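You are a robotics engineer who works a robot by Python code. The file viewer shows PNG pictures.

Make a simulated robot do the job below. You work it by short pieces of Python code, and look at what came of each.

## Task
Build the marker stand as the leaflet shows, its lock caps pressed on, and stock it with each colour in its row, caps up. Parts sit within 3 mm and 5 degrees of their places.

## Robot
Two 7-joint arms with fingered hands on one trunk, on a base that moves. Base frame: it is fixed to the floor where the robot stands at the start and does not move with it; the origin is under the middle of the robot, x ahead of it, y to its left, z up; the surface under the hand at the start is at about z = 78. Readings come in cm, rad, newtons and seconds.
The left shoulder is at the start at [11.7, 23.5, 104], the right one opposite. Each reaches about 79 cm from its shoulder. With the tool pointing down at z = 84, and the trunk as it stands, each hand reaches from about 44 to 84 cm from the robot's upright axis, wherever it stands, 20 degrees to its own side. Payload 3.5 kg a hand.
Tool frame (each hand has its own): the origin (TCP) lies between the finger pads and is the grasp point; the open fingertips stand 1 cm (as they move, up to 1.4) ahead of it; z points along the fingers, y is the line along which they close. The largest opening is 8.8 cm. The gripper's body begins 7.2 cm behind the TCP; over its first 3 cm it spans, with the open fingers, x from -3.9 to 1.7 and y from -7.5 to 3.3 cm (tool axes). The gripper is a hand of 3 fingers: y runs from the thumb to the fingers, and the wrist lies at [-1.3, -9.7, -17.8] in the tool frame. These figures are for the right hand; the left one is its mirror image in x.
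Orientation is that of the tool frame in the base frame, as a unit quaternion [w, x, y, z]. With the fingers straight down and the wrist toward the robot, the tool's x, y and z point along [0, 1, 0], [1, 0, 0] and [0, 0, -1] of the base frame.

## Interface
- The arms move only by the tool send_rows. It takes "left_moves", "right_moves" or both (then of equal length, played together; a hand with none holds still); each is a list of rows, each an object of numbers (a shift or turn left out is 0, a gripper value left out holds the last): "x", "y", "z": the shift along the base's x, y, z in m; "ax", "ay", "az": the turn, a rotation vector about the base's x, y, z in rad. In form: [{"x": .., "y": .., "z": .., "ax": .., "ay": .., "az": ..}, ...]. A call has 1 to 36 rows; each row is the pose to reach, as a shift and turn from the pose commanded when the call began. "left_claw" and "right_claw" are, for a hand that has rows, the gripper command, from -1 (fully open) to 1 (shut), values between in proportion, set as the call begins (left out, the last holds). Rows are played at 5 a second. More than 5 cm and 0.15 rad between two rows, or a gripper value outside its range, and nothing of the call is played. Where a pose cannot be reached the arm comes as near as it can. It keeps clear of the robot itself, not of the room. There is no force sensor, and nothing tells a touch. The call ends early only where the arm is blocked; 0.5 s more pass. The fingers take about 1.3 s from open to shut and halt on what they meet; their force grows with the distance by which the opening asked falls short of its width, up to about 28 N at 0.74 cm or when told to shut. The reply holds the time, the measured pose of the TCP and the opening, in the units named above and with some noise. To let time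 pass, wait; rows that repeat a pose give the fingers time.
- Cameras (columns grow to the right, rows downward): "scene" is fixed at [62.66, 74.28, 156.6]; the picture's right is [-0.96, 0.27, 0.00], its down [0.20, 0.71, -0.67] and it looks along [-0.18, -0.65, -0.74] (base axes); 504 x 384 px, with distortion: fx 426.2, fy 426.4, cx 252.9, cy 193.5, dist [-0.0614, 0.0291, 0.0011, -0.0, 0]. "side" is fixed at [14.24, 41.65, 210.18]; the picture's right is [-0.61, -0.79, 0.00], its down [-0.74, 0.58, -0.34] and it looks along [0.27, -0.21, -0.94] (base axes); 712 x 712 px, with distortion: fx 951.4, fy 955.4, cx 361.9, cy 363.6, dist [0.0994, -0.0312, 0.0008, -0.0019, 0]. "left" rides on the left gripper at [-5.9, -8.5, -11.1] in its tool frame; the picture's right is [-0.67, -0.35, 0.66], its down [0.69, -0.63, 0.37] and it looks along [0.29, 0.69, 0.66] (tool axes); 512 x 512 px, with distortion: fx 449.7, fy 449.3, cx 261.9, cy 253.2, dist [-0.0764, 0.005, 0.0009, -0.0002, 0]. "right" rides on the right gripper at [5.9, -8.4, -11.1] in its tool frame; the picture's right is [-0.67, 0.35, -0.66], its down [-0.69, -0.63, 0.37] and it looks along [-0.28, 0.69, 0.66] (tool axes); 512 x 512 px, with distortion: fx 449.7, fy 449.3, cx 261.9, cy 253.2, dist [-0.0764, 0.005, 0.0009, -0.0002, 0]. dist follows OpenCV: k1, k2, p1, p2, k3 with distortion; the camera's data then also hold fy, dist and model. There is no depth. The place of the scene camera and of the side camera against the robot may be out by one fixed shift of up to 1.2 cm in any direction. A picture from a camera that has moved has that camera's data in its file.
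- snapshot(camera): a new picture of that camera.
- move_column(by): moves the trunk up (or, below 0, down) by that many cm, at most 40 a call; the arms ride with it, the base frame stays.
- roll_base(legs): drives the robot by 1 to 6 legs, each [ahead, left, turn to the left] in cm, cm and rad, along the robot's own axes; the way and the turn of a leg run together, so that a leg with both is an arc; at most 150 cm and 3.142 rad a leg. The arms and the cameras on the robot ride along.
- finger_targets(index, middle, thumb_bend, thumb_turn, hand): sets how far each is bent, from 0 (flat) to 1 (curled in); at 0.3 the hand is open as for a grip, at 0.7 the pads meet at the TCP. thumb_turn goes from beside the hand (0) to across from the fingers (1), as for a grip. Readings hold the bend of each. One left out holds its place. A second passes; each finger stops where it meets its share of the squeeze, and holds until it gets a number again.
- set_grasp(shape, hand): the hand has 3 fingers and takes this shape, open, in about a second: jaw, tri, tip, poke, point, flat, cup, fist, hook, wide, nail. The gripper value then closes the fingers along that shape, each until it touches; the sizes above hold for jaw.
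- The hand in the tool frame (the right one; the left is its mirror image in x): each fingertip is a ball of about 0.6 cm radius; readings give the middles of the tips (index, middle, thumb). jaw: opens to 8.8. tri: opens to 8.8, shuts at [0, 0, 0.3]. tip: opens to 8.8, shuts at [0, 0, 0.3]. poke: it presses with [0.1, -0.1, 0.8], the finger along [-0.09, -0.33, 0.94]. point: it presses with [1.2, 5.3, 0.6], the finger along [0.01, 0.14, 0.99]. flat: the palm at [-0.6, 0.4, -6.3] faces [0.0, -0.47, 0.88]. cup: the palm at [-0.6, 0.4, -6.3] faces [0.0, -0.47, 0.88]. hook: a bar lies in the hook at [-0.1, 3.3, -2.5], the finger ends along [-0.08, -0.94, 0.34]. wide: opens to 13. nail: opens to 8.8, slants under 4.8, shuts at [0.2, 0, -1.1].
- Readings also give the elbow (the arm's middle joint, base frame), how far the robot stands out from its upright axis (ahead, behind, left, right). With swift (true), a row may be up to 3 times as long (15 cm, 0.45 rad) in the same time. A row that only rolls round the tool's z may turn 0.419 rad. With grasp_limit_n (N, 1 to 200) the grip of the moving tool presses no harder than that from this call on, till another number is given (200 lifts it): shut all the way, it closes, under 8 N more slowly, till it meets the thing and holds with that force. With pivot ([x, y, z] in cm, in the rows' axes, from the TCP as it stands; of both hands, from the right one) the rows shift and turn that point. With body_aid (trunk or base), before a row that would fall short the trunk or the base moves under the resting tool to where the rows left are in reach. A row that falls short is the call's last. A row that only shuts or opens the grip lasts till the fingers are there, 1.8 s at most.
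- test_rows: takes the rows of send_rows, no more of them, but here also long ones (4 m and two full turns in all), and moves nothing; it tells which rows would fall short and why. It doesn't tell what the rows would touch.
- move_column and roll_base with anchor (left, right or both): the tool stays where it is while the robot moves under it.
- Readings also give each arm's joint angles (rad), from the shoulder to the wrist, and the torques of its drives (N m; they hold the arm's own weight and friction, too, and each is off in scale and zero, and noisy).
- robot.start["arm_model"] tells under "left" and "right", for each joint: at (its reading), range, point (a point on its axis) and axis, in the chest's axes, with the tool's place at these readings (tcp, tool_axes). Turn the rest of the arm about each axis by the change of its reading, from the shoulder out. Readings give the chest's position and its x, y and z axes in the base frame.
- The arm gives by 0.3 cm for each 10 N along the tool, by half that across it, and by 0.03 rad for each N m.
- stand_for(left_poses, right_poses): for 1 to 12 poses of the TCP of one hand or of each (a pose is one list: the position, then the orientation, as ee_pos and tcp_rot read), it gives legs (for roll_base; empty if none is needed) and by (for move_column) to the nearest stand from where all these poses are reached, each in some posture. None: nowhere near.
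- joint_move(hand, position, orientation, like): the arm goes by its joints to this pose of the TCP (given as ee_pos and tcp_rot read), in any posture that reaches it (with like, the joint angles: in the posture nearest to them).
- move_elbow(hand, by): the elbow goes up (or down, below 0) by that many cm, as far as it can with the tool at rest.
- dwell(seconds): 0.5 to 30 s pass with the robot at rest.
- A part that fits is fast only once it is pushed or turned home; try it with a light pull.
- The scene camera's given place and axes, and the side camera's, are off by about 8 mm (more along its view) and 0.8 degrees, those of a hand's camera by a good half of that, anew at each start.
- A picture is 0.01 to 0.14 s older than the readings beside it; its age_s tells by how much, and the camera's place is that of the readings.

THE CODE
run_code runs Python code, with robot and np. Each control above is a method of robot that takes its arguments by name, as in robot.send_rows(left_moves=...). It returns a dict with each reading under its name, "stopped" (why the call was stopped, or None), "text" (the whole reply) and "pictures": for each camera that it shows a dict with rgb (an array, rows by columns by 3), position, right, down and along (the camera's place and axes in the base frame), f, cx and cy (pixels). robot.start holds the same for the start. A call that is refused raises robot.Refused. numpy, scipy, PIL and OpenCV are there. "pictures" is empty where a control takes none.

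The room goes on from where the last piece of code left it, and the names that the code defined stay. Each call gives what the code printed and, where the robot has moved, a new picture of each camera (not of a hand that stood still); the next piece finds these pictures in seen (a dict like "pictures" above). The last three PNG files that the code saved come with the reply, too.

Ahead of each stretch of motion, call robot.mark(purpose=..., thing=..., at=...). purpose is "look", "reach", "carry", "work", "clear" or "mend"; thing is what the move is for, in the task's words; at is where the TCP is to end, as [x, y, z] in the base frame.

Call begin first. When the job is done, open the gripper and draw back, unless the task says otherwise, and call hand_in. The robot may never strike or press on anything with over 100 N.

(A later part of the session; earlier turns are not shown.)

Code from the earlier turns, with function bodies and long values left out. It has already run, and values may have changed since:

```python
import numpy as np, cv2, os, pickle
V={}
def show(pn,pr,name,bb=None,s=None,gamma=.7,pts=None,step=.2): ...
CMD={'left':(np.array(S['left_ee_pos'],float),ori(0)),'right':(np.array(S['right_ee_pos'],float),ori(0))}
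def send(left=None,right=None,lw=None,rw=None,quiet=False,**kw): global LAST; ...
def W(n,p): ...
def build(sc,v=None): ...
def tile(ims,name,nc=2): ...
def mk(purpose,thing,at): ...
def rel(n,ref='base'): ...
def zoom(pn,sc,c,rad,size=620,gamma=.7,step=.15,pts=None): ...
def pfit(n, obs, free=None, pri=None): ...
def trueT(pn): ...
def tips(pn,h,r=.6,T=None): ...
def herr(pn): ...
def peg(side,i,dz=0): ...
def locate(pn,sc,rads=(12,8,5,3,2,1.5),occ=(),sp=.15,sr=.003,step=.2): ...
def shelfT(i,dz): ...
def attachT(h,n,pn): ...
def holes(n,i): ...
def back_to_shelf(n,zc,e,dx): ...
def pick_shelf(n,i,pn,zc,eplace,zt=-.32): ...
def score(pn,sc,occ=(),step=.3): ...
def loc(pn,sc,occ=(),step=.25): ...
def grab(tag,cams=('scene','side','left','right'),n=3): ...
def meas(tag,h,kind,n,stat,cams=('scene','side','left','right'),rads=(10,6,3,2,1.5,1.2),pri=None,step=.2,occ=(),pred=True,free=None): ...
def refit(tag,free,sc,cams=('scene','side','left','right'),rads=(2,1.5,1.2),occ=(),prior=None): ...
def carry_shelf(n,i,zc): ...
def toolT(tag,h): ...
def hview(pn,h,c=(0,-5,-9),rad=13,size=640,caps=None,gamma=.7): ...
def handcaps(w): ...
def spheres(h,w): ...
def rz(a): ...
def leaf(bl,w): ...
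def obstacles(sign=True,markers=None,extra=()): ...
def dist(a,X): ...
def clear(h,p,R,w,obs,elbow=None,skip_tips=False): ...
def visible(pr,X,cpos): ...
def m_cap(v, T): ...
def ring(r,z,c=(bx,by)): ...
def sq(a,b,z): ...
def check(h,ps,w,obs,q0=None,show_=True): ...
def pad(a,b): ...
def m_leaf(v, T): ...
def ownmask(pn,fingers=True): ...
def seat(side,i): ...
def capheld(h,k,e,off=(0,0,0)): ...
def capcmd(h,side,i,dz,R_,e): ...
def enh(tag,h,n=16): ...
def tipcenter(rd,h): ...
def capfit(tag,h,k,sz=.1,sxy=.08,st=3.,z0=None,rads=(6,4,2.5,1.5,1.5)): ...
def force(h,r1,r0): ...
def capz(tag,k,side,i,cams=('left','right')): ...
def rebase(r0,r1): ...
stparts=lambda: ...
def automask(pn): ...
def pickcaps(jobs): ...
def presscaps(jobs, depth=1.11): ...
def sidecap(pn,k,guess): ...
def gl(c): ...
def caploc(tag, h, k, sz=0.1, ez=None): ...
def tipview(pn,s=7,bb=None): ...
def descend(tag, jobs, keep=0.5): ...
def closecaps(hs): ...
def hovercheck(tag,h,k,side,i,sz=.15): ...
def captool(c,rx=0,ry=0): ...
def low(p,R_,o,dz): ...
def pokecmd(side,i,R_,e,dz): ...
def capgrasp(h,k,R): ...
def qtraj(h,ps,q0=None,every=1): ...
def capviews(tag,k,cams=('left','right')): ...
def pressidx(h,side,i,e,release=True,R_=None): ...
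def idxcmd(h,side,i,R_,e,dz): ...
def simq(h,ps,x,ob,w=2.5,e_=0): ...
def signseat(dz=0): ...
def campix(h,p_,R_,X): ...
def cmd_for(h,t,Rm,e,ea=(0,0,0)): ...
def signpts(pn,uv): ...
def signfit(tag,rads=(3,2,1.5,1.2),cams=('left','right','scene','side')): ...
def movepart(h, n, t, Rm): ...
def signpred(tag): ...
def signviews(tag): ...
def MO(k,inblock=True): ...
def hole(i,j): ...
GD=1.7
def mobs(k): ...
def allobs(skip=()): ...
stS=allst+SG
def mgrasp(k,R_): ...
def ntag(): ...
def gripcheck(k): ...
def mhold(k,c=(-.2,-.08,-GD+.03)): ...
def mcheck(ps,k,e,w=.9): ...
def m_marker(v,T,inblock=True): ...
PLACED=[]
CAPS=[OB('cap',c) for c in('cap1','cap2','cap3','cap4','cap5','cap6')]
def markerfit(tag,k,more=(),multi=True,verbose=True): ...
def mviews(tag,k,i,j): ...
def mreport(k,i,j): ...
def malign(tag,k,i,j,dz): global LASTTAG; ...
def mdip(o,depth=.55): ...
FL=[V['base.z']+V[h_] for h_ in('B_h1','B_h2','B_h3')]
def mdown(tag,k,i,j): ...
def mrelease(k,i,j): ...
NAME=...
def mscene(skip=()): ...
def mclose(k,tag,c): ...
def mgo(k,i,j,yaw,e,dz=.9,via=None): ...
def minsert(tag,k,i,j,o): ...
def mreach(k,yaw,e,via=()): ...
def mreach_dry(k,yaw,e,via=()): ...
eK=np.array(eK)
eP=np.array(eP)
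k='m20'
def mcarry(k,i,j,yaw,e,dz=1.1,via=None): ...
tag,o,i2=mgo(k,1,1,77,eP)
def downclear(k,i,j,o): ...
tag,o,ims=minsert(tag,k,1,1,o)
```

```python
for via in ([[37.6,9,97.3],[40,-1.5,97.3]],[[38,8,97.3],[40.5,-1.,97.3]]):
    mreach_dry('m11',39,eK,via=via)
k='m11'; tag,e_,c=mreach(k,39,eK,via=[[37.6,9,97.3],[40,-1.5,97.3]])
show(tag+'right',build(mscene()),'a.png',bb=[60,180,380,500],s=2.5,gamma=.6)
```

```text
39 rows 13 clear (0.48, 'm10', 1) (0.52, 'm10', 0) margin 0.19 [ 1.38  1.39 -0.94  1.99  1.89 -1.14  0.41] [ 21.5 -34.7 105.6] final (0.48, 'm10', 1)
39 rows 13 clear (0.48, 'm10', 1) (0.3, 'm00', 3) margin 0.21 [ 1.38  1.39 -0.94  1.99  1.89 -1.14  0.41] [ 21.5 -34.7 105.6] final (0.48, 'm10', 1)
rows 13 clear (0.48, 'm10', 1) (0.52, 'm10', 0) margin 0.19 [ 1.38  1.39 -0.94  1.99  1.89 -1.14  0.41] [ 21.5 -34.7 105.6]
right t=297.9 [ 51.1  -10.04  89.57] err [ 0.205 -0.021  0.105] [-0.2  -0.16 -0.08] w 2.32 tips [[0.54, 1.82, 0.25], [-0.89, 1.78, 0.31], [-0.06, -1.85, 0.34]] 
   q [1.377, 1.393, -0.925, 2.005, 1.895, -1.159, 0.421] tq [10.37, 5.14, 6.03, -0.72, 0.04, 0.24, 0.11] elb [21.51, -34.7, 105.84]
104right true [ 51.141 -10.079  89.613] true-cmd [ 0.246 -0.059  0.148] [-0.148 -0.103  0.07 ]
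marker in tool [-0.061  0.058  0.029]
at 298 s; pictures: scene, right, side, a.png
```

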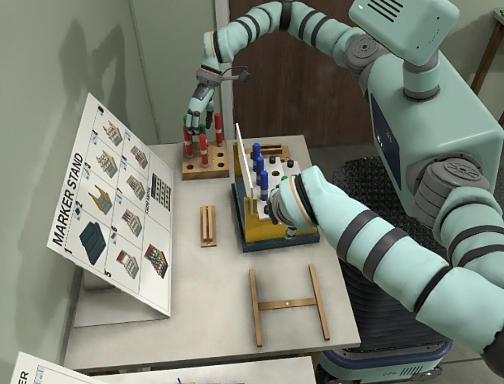

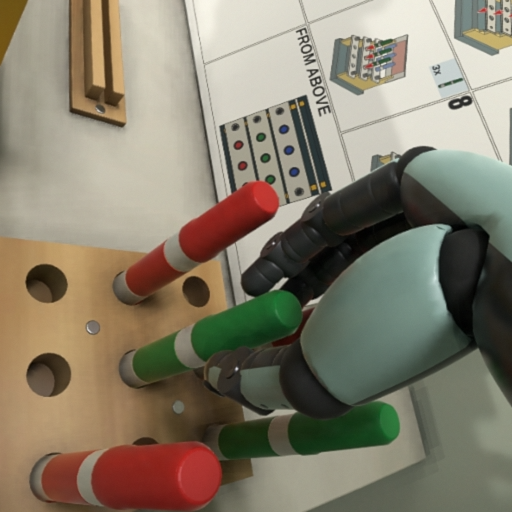

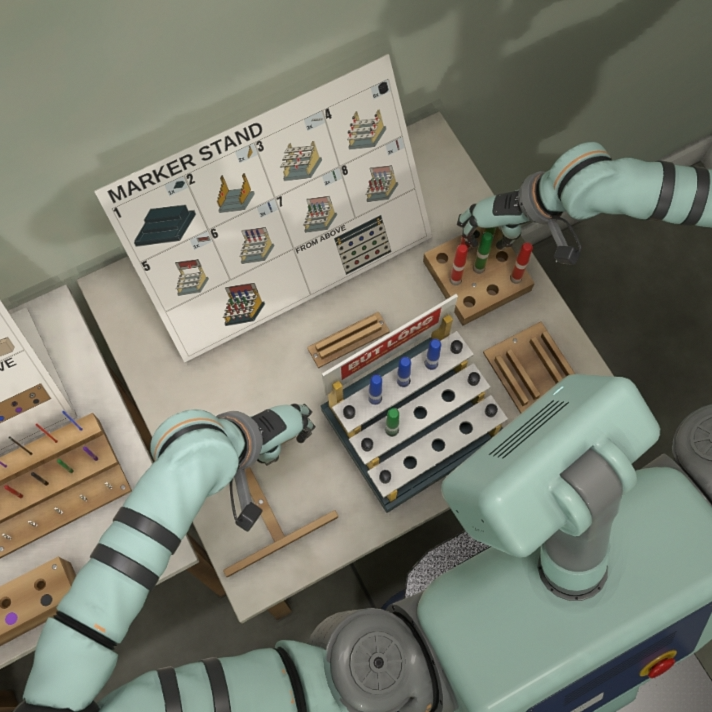

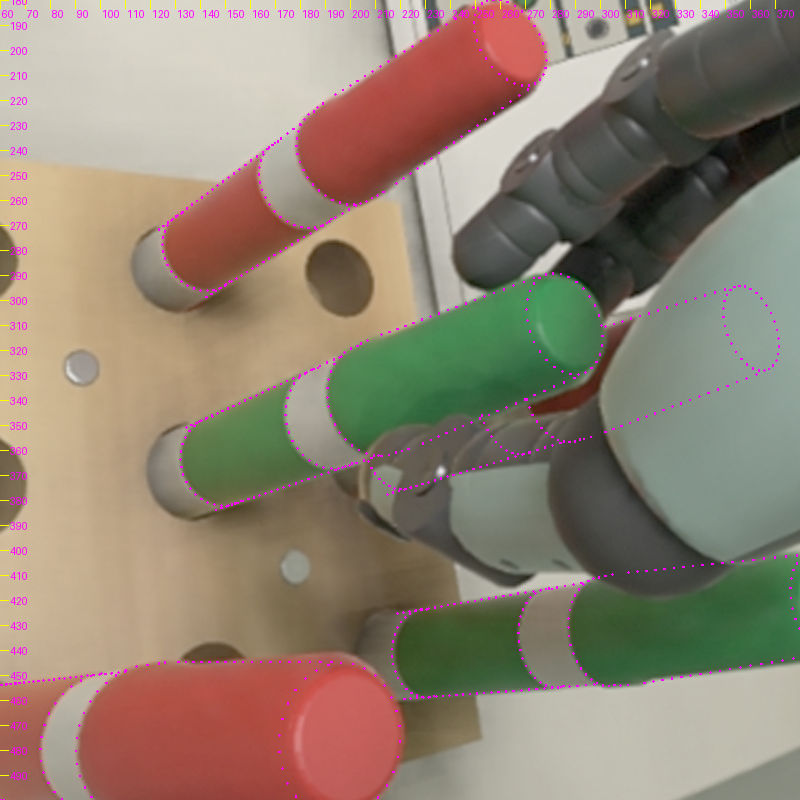

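```python
tc,ims=mclose(k,tag,c)
if 1.1<tc[2]<1.35 and abs(tc[0])<.5:
    tag,o,i2=mgo(k,1,0,77,eP); tile(ims+i2,'a.png')
else: tile(ims,'a.png')
```

```text
right t=299.0 [ 51.11 -10.04  89.56] err [ 0.215 -0.021  0.095] [-0.2  -0.16 -0.08] w 0.63 tips [[0.66, 1.02, 0.4], [-0.99, 0.99, 0.35], [-0.02, -1.08, 0.29]] 
   q [1.377, 1.393, -0.925, 2.004, 1.897, -1.159, 0.421] tq [9.75, 5.44, 6.17, -0.58, 0.0, 0.32, 0.08] elb [21.51, -34.7, 105.84]
tips centre [-0.149  0.122  1.209]
rows 15 marker (0.58, 's2', 14) hand (0.76, 'm10', 0) margin 0.21 [ 1.82  0.94 -0.94  2.2   2.17 -1.36  0.59] [ 33.2 -24.7 110. ]
right t=303.0 [38.16 12.52 99.53] err [ 0.343 -0.086  0.184] [ 0.1  -0.13 -0.09] w 0.6 tips [[0.66, 1.02, 0.4], [-1.03, 0.94, 0.35], [0.04, -1.02, 0.31]] 
   q [1.817, 0.948, -0.92, 2.201, 2.175, -1.375, 0.599] tq [10.75, 3.39, 5.53, -1.88, 0.04, 0.26, 0.1] elb [33.25, -25.0, 109.94]
106right true [38.138 12.531 99.414] true-cmd [ 0.321 -0.076  0.068] [-0.002 -0.131 -0.143]
m11 end - hole [ 0.011 -0.136  0.99 ] tilt -1.21 0.84 top in tool [-0.12  0.09 -1.64]
score 125.14645212698599
at 303 s; pictures: scene, right, side, a.png
```

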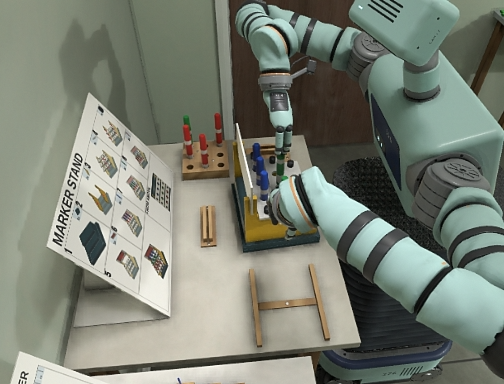

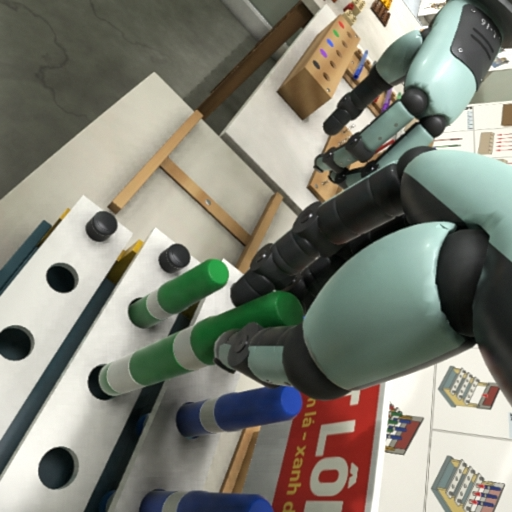

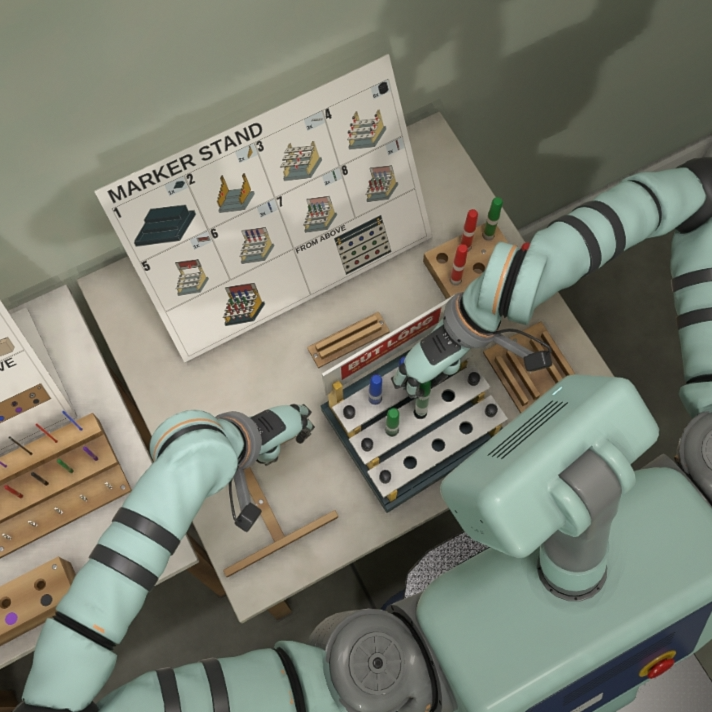

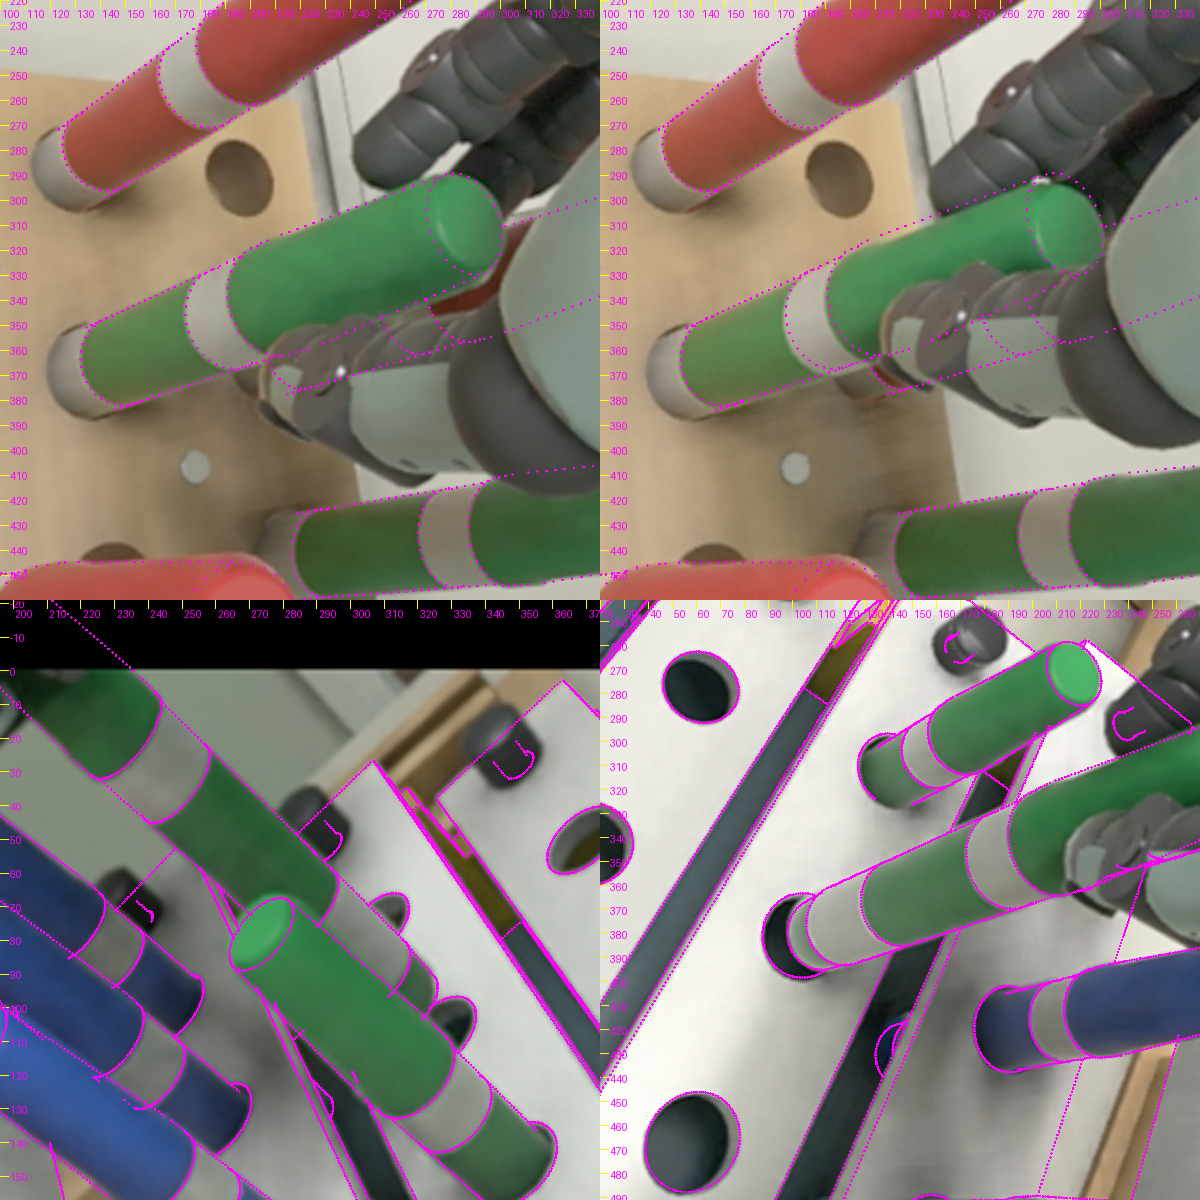

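```python
assert downclear(k,1,0,o)>.05
tag,o,ims=minsert(tag,k,1,0,o); tile(ims,'a.png')
```

```text
room (0.28, 'm20', 1)
right t=304.1 [38.11 12.65 97.71] err [ 0.304 -0.092 -0.096] [-0.01 -0.11 -0.09] w 0.6 tips [[0.66, 1.02, 0.4], [-0.95, 0.97, 0.32], [0.04, -1.02, 0.31]] 
   q [1.782, 0.939, -0.939, 2.225, 2.117, -1.354, 0.604] tq [10.87, 3.01, 5.46, -1.87, 0.03, 0.29, 0.07] elb [33.27, -24.89, 109.14]
107right true [38.073 12.637 97.786] true-cmd [ 0.267 -0.105 -0.02 ] [-0.024 -0.161 -0.114]
m11 end - hole [-0.054 -0.022 -0.649] tilt -1.14 0.90 top in tool [-0.14  0.08 -1.63]
force [-0.1 -0.6  0.5] score 106.21913230616855
right t=305.6 [38.05 12.39 93.26] err [ 0.359 -0.159 -0.081] [ 0.06  0.3  -0.09] w 0.57 tips [[0.43, 0.99, 0.39], [-0.95, 0.97, 0.32], [0.02, -0.99, 0.35]] 
   q [1.658, 0.937, -0.97, 2.292, 1.95, -1.292, 0.59] tq [11.0, 3.63, 5.4, -0.95, 0.05, 0.25, 0.08] elb [33.18, -25.72, 105.64]
force [ 0.9  1.2 -0.5]
m11 end over floor [ 0.12 -0.27  0.09] tilt -0.85 -0.26
at 308 s; pictures: scene, right, side, a.png
```

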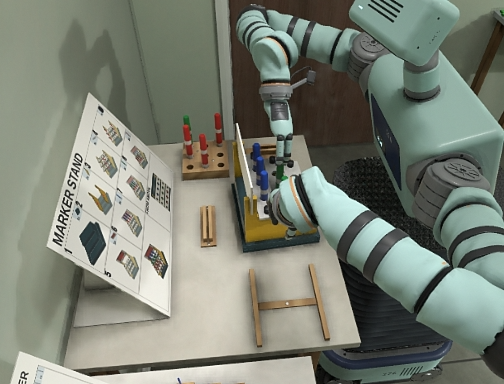

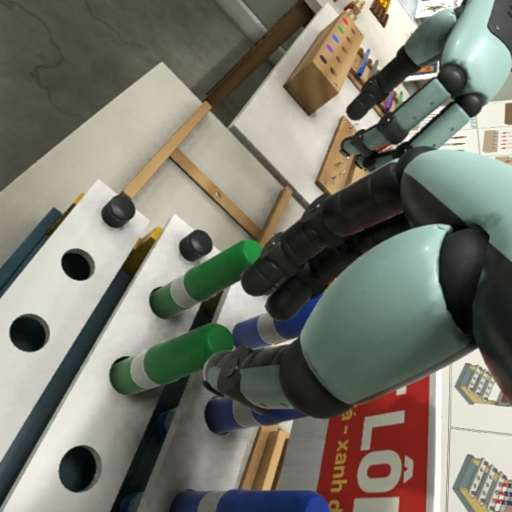

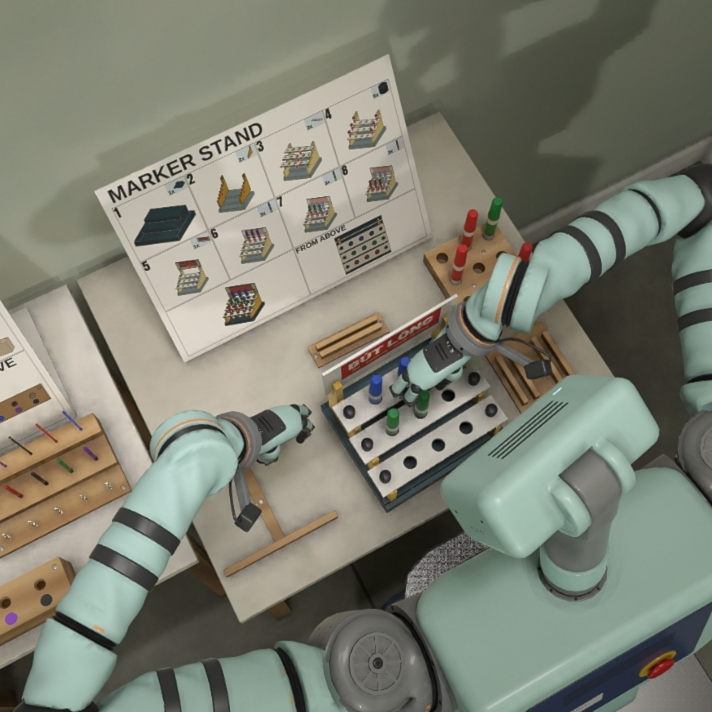

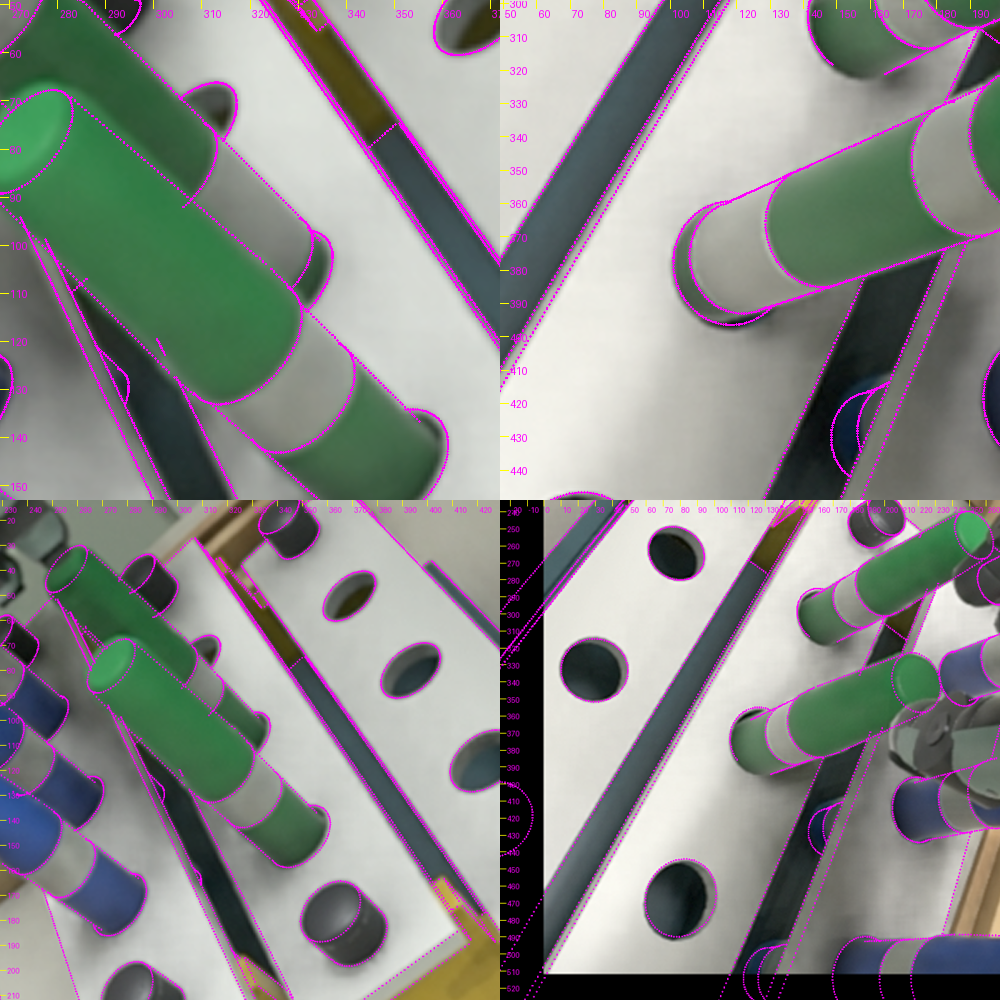

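```python
print(CMD['right'][0])
for yaw in (25,32,38,44):
    mreach_dry('m02',yaw,eK,via=[[37.4,6,97.2],[40,-2,97.2]])
```

```text
[37.691 12.549 96.941]
25 rows 14 clear (1.09, 'm01', 1) (1.07, 'm00', 3) margin 0.17 [ 1.37  1.39 -0.93  1.89  1.79 -1.17  0.57] [ 21.4 -34.8 105.5] final (1.09, 'm01', 1)
32 rows 14 clear (0.78, 'm01', 1) (0.82, 'm01', 0) margin 0.18 [ 1.34  1.37 -0.9   1.84  1.9  -1.17  0.38] [ 21.6 -34.8 105. ] final (0.78, 'm01', 1)
38 rows 14 clear (0.52, 'm01', 1) (0.56, 'm01', 0) margin 0.19 [ 1.33  1.35 -0.87  1.8   1.99 -1.2   0.23] [ 21.8 -34.7 104.5] final (0.52, 'm01', 1)
44 rows 14 clear (0.29, 'm01', 1) (0.33, 'm01', 0) margin 0.19 [ 1.32  1.33 -0.85  1.75  2.08 -1.24  0.09] [ 22.2 -34.5 104. ] final (0.29, 'm01', 1)
at 308 s; pictures: none, as the robot has not moved
```

```python
k='m02'; tag,e_,c=mreach(k,33,eK,via=[[37.4,6,97.2],[40,-2,97.2]])
show(tag+'right',build(mscene()),'a.png',bb=[60,180,380,500],s=2.5,gamma=.6)
```

```text
rows 14 clear (0.73, 'm01', 1) (0.78, 'm01', 0) margin 0.18 [ 1.34  1.37 -0.9   1.83  1.91 -1.18  0.36] [ 21.6 -34.8 104.9]
right t=311.8 [ 54.41 -14.69  89.44] err [ 0.282 -0.07  -0.025] [-0.21 -0.15  0.18] w 2.32 tips [[0.5, 1.83, 0.28], [-0.84, 1.75, 0.34], [0.05, -1.92, 0.32]] 
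   q [1.332, 1.377, -0.874, 1.845, 1.915, -1.187, 0.358] tq [10.68, 6.2, 6.28, -0.52, 0.08, 0.28, 0.1] elb [21.35, -34.77, 104.63]
109right true [ 54.359 -14.635  89.508] true-cmd [ 0.231 -0.015  0.043] [-0.225 -0.274  0.119]
marker in tool [-0.101  0.053 -0.077]
at 312 s; pictures: scene, right, side, a.png
```

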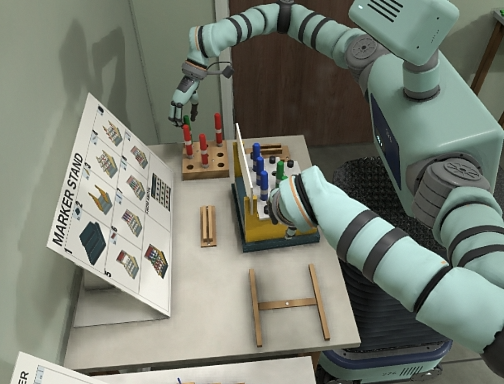

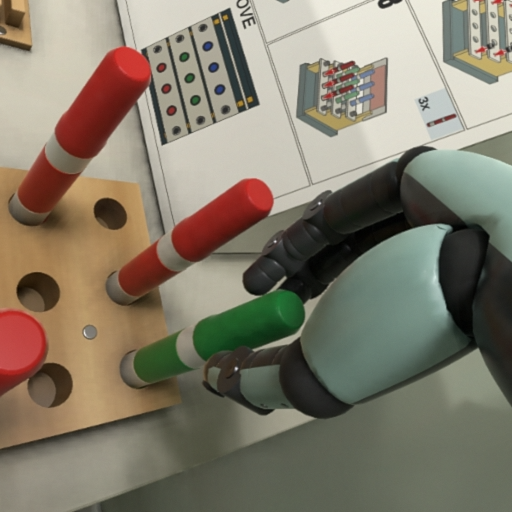

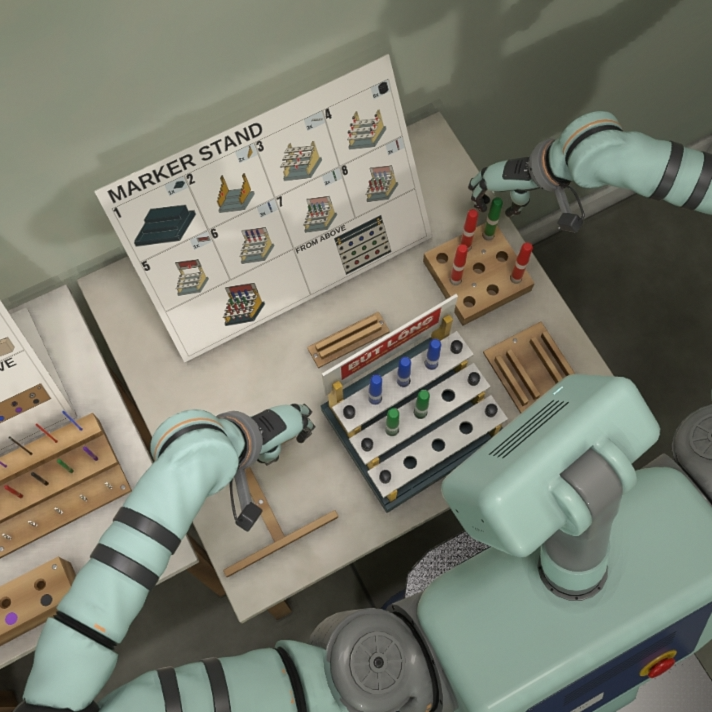

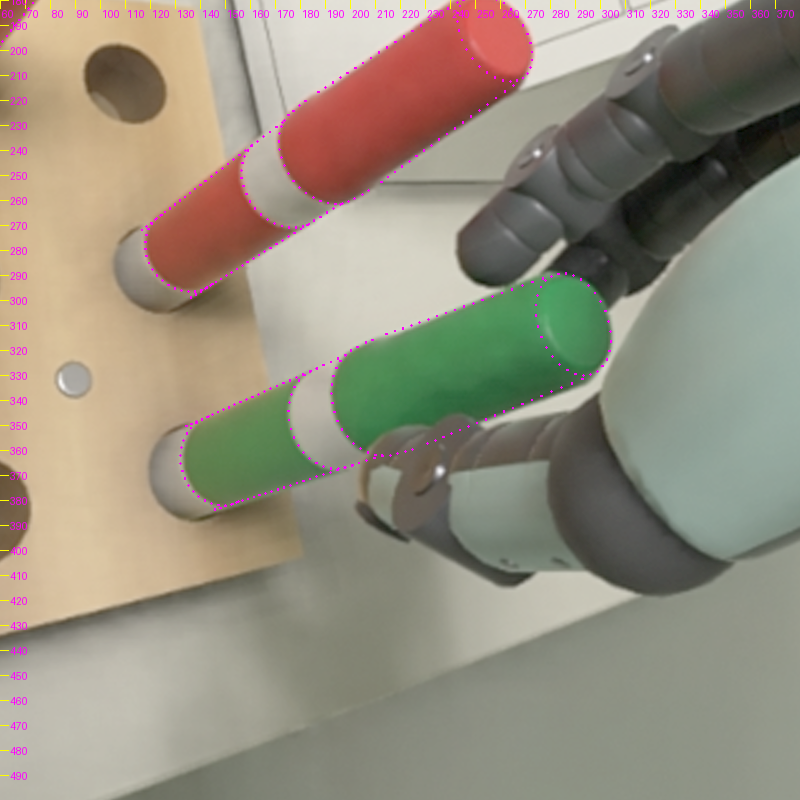

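```python
tc,ims=mclose(k,tag,c)
if 1.1<tc[2]<1.35 and abs(tc[0])<.5:
    tag,o,i2=mgo(k,1,-1,79,eP+[.08,-.04,.05]); tile(ims+i2,'a.png')
else: tile(ims,'a.png')
```

```text
right t=312.9 [ 54.41 -14.7   89.44] err [ 0.282 -0.08  -0.025] [-0.21 -0.15  0.18] w 1.37 tips [[0.53, 1.17, 0.3], [-0.84, 1.1, 0.26], [0.05, -1.05, 0.15]] 
   q [1.332, 1.377, -0.874, 1.843, 1.915, -1.187, 0.358] tq [10.19, 5.88, 6.43, -0.45, 0.04, 0.34, 0.08] elb [21.35, -34.77, 104.63]
tips centre [-0.104  0.145  1.205]
rows 16 marker (0.58, 's2', 15) hand (0.97, 'm01', 0) margin 0.20 [ 1.7   1.07 -0.83  2.25  2.27 -1.41  0.47] [ 30.5 -28.3 108.5]
right t=316.6 [37.48  8.21 99.12] err [ 0.192  0.023 -0.074] [ 0.1  -0.13 -0.14] w 1.03 tips [[0.47, 1.07, 0.33], [-0.84, 1.1, 0.26], [-0.08, -1.09, 0.15]] 
   q [1.698, 1.075, -0.817, 2.257, 2.278, -1.419, 0.476] tq [10.0, 3.56, 5.38, -1.66, 0.01, 0.35, 0.11] elb [30.11, -28.32, 108.58]
111right true [37.504  8.15  99.106] true-cmd [ 0.216 -0.037 -0.088] [ 0.037 -0.231 -0.081]
m02 end - hole [ 0.012 -0.065  0.821] tilt -1.26 -0.07 top in tool [-0.1   0.09 -1.78]
score 108.49900881473235
at 317 s; pictures: scene, right, side, a.png
```

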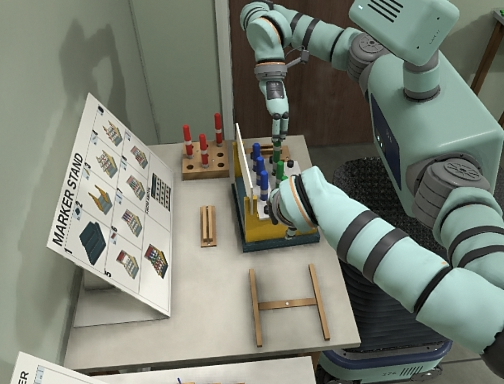

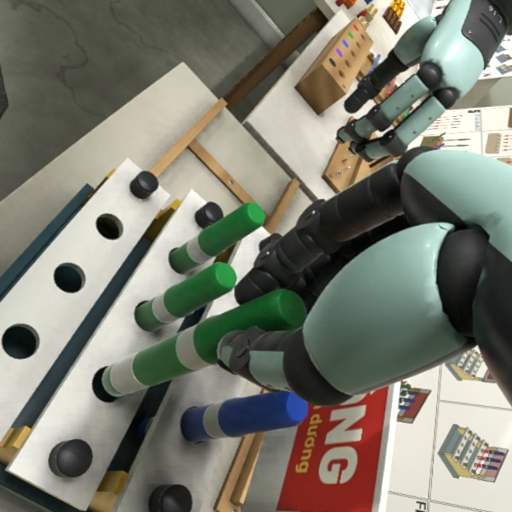

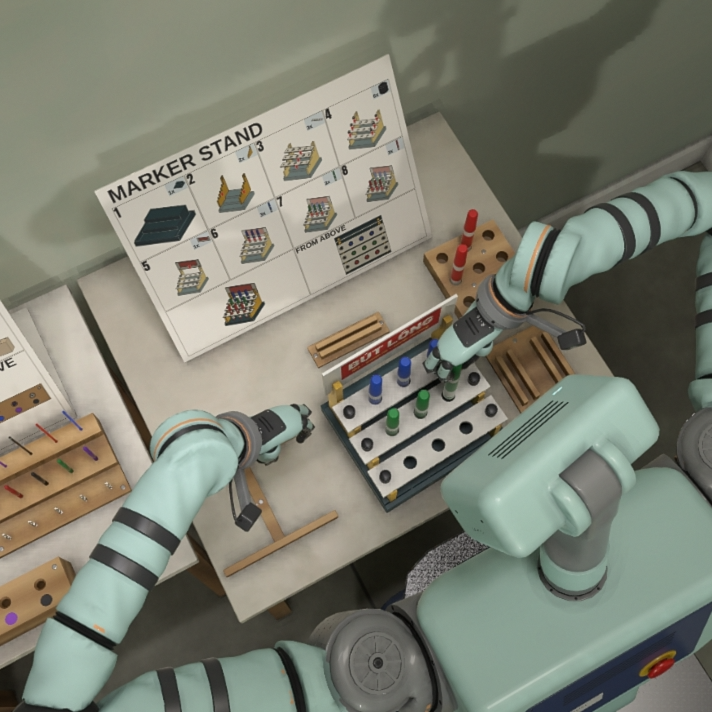

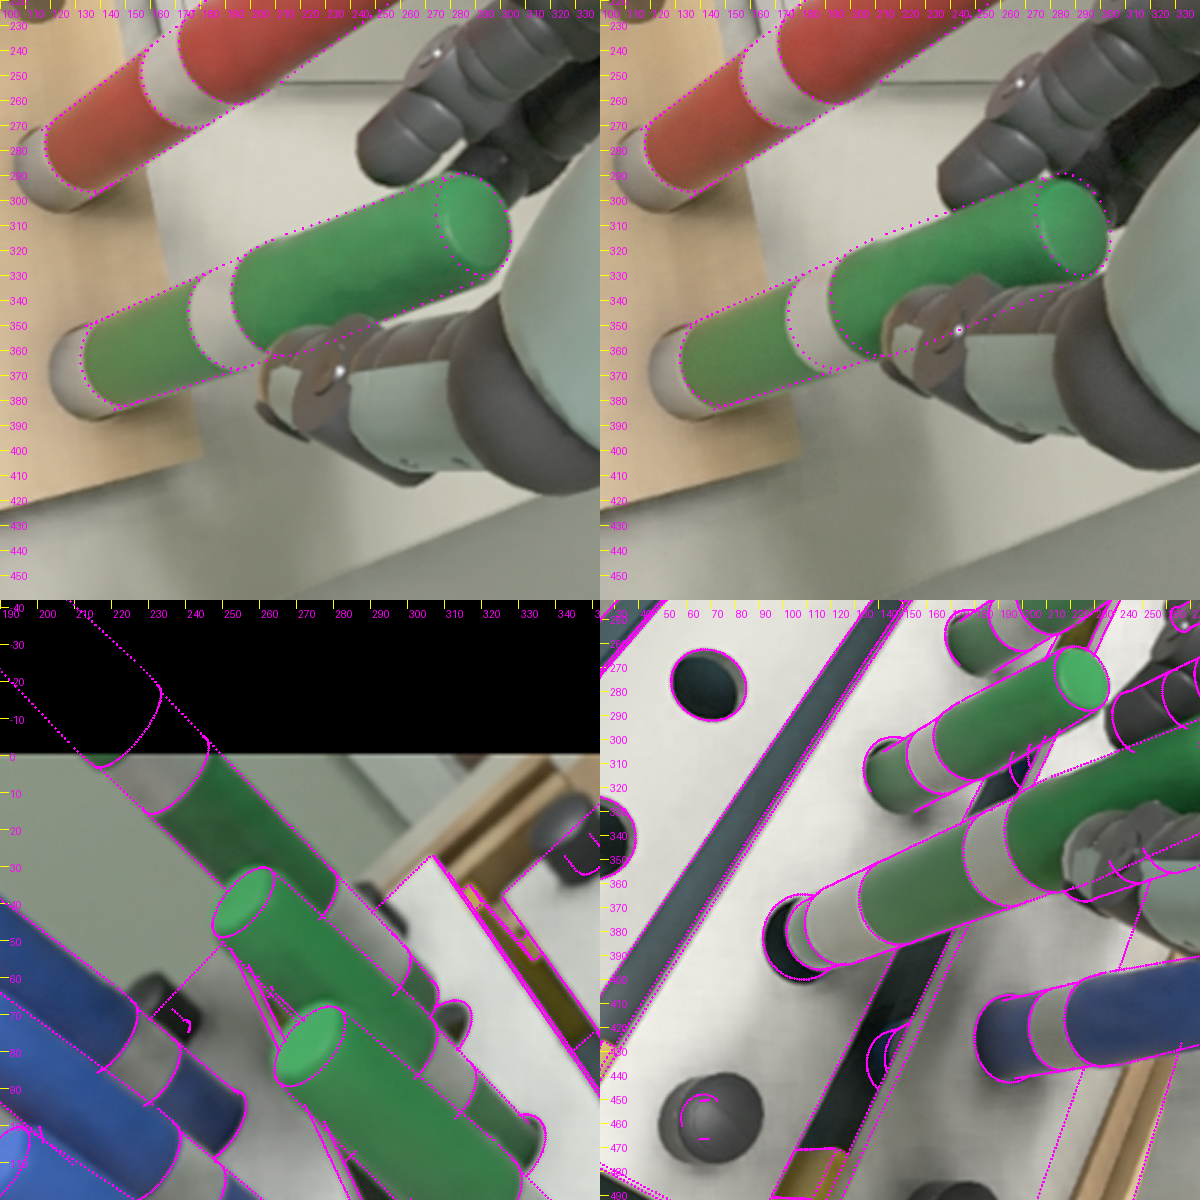

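```python
assert downclear(k,1,-1,o)>.05
tag,o,ims=minsert(tag,k,1,-1,o); tile(ims,'a.png')
```

```text
room (0.17, 'm11', 4)
right t=317.8 [37.52  8.24 98.32] err [ 0.244 -0.011  0.497] [ 0.21 -0.25 -0.02] w 1.04 tips [[0.47, 1.07, 0.33], [-0.81, 0.99, 0.36], [-0.02, -1.09, 0.24]] 
   q [1.674, 1.073, -0.824, 2.272, 2.241, -1.401, 0.473] tq [8.46, 3.02, 3.08, -1.34, 0.06, -0.23, 0.01] elb [30.16, -28.31, 107.9]
112right true [37.398  8.193 98.178] true-cmd [ 0.121 -0.058  0.355] [ 0.23  -0.428 -0.092]
m02 end - hole [-0.219  0.223  0.005] tilt 0.28 0.59 top in tool [-0.14  0.01 -1.9 ]
force [-0.1  0.1  6.7] score 114.74427031665915
NOT IN
at 318 s; pictures: scene, right, side, a.png
```

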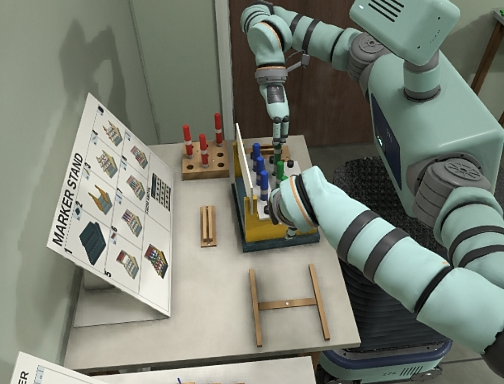

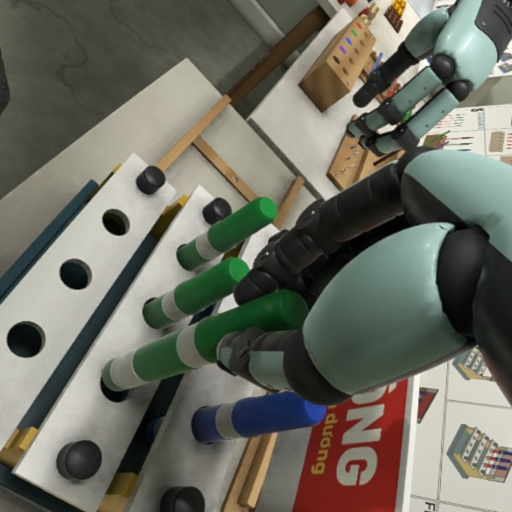

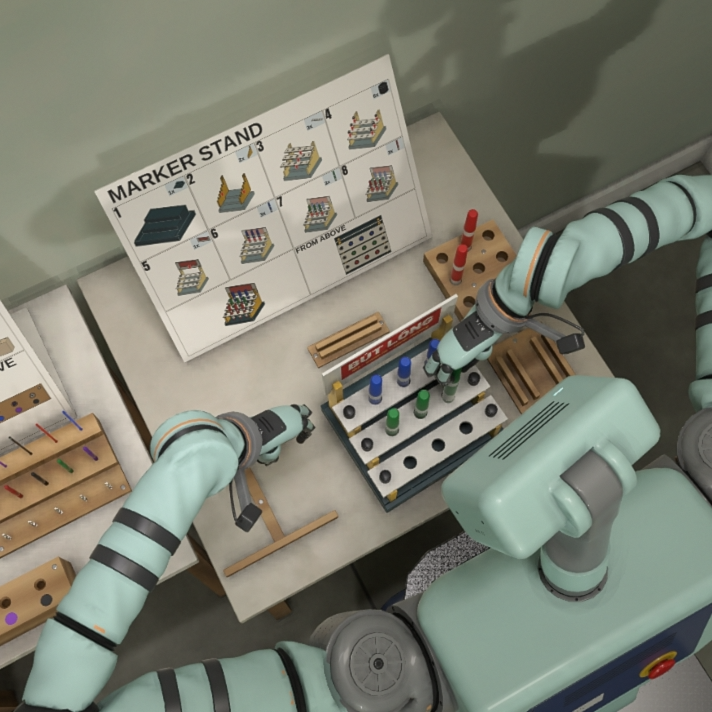

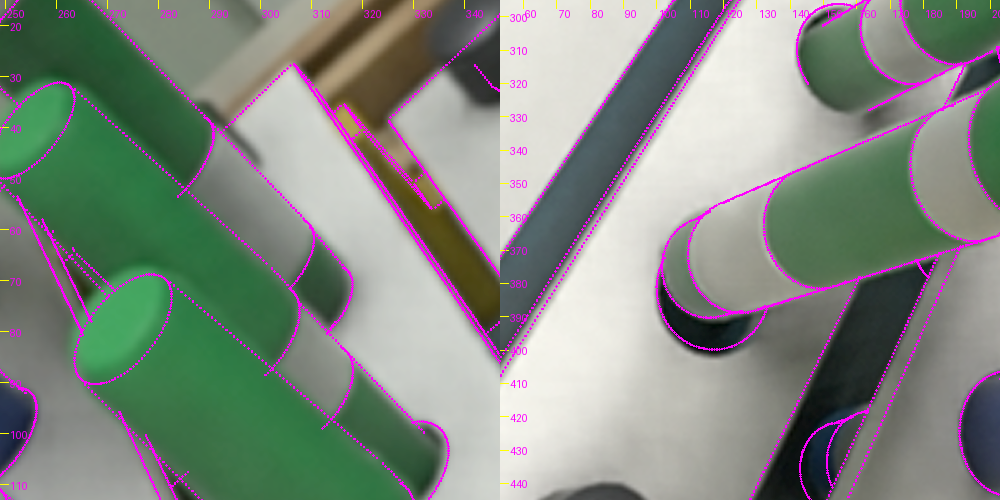

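```python
p0,Rq=CMD['right']; pt=p0+[.2,-.2,1.0]
mk('mend',NAME[k],pt); r=send(right=[(p0+[0,0,.7],Rq),(pt,Rq),(pt,Rq)])
tag=ntag(); grab(tag,('left','right')); e_,s=markerfit(tag,k,verbose=False); o=mreport(k,1,-1); print('score',s)
tile([zoom(tag+c_,stS+[MO(m,False) for m in PLACED+[k]],W(k,[0,0,-11]),3.5,size=600,step=.08) for c_ in('left','right')],'a.png')
```

```text
right t=318.7 [37.73  8.06 98.95] err [0.254 0.009 0.127] [ 0.09 -0.24 -0.02] w 1.05 tips [[0.49, 1.14, 0.35], [-0.81, 0.99, 0.36], [0.1, -1.11, 0.17]] 
   q [1.691, 1.077, -0.819, 2.253, 2.272, -1.415, 0.466] tq [10.1, 3.18, 5.04, -2.07, 0.0, 0.29, 0.11] elb [30.27, -28.61, 108.26]
113right true [37.7    8.054 98.913] true-cmd [0.224 0.003 0.09 ] [ 0.029 -0.242 -0.082]
m02 end - hole [ 0.028 -0.047  0.678] tilt -0.54 0.71 top in tool [-0.09  0.04 -1.83]
score 116.01203875353553
at 319 s; pictures: scene, right, side, a.png
```

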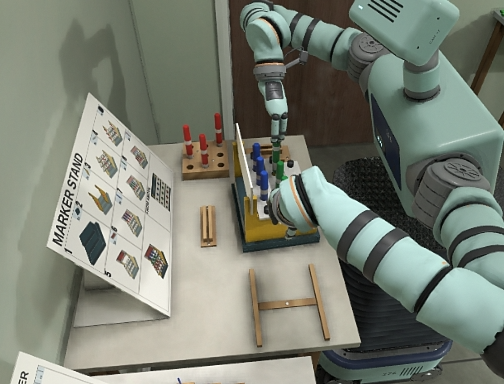

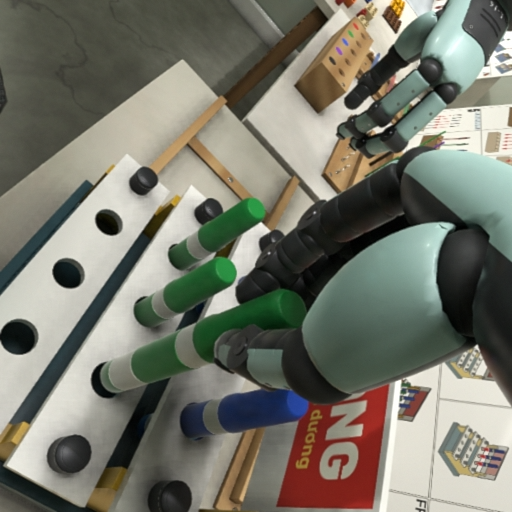

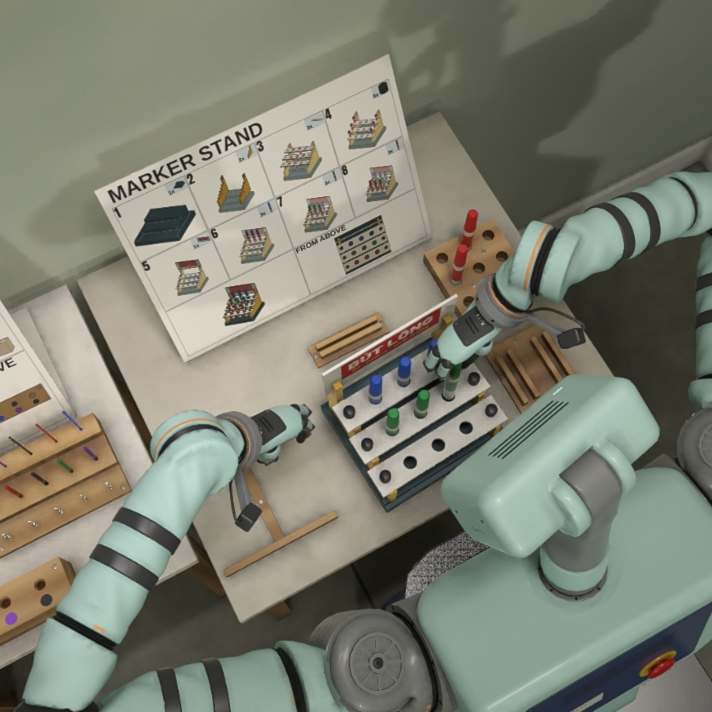

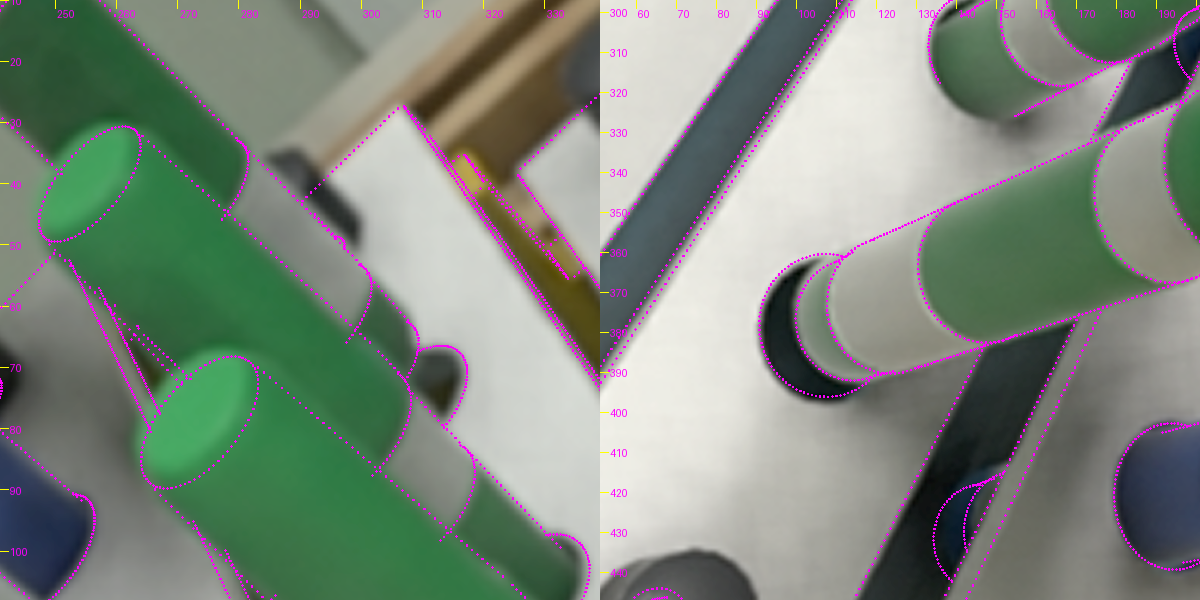

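```python
tile([zoom(t_+'right',stS+[MO(m,False) for m in PLACED+[k]],hole(1,-1),1.8,size=600,step=.08) for t_ in(tag,)]+[zoom(tag+'right',stS+[MO(m,False) for m in PLACED+[k]],hole(*ij),1.8,size=600,step=.08) for ij in((0,-1),(0,0),(1,0))],'a.png')
```

```text
at 319 s; pictures: a.png
```

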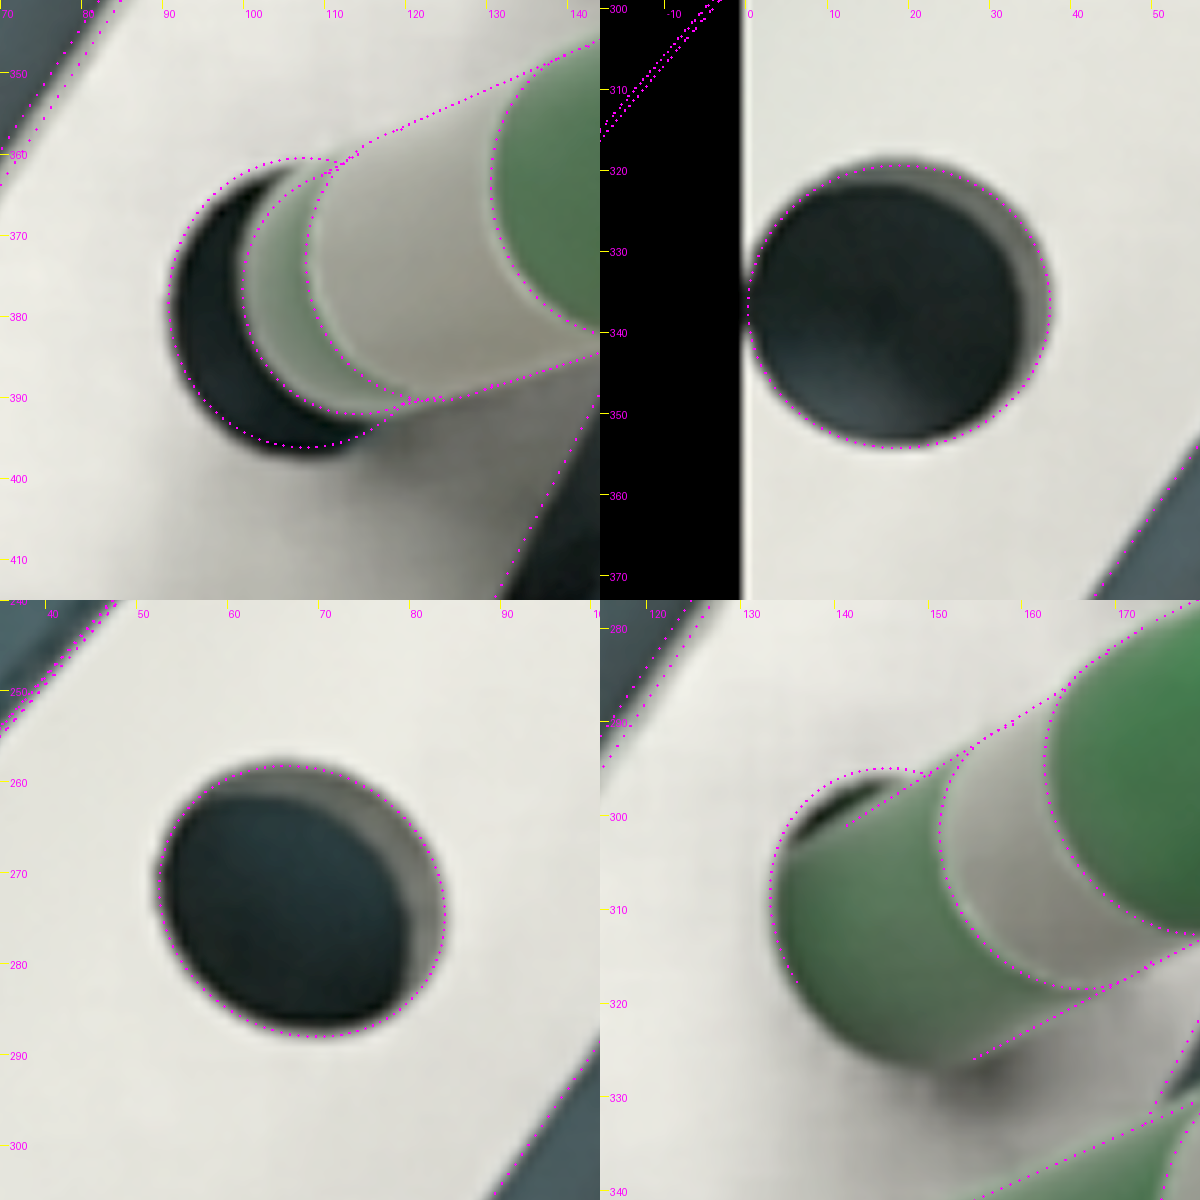

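```python
print({k_:round(v,3) for k_,v in V.items() if k_.startswith(('s1.','s2.','s3.'))})
h0=hole(1,-1).copy(); SV={k_:V[k_] for k_ in V if k_.startswith('s2.')}
e_,s=markerfit(tag,k,more=('s2.x','s2.y'),verbose=True); o=mreport(k,1,-1); print('score',s,'hole moved',(hole(1,-1)-h0).round(3))
tile([zoom(tag+c_,stS+CAPS+[MO(m,False) for m in PLACED+[k]],hole(1,-1),1.8,size=600,step=.08) for c_ in('right','left')],'a.png')
```

```text
{'s1.x': np.float64(33.579), 's1.y': np.float64(12.916), 's1.z': np.float64(85.659), 's1.yaw': np.float64(-6.109), 's1.rx': np.float64(-0.02), 's1.ry': np.float64(0.096), 's2.x': np.float64(38.081), 's2.y': np.float64(12.459), 's2.z': np.float64(87.659), 's2.yaw': np.float64(-6.039), 's2.rx': np.float64(-0.041), 's2.ry': np.float64(-0.122), 's3.x': np.float64(42.488), 's3.y': np.float64(11.838), 's3.z': np.float64(89.651), 's3.yaw': np.float64(-5.712), 's3.rx': np.float64(-0.008), 's3.ry': np.float64(0.181)}
m02.x 37.795±0.009; m02.y 8.055±0.012; m02.z 100.747±0.007; m02.rx -0.467±0.075; m02.ry 0.655±0.062; s2.x 38.140±0.002; s2.y 12.395±0.003
pic.113right [ 0.002 -0.017  0.029] [-0.28   1.217 -2.031] sd [0.01  0.008 0.005]
pic.113left [-0.122 -0.085  0.066] [ 1.707 -1.262  2.567] sd [0.007 0.008 0.005]
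{'113right': (1888, 0.23), '113left': (2777, 0.18)}
113right true [37.716  8.04  98.898] true-cmd [ 0.24  -0.011  0.074] [ 0.102 -0.269  0.033]
m02 end - hole [-0.016  0.011  0.677] tilt -0.47 0.66 top in tool [-0.08  0.03 -1.85]
score 115.87376243823695 hole moved [ 0.059 -0.064  0.   ]
at 319 s; pictures: a.png
```

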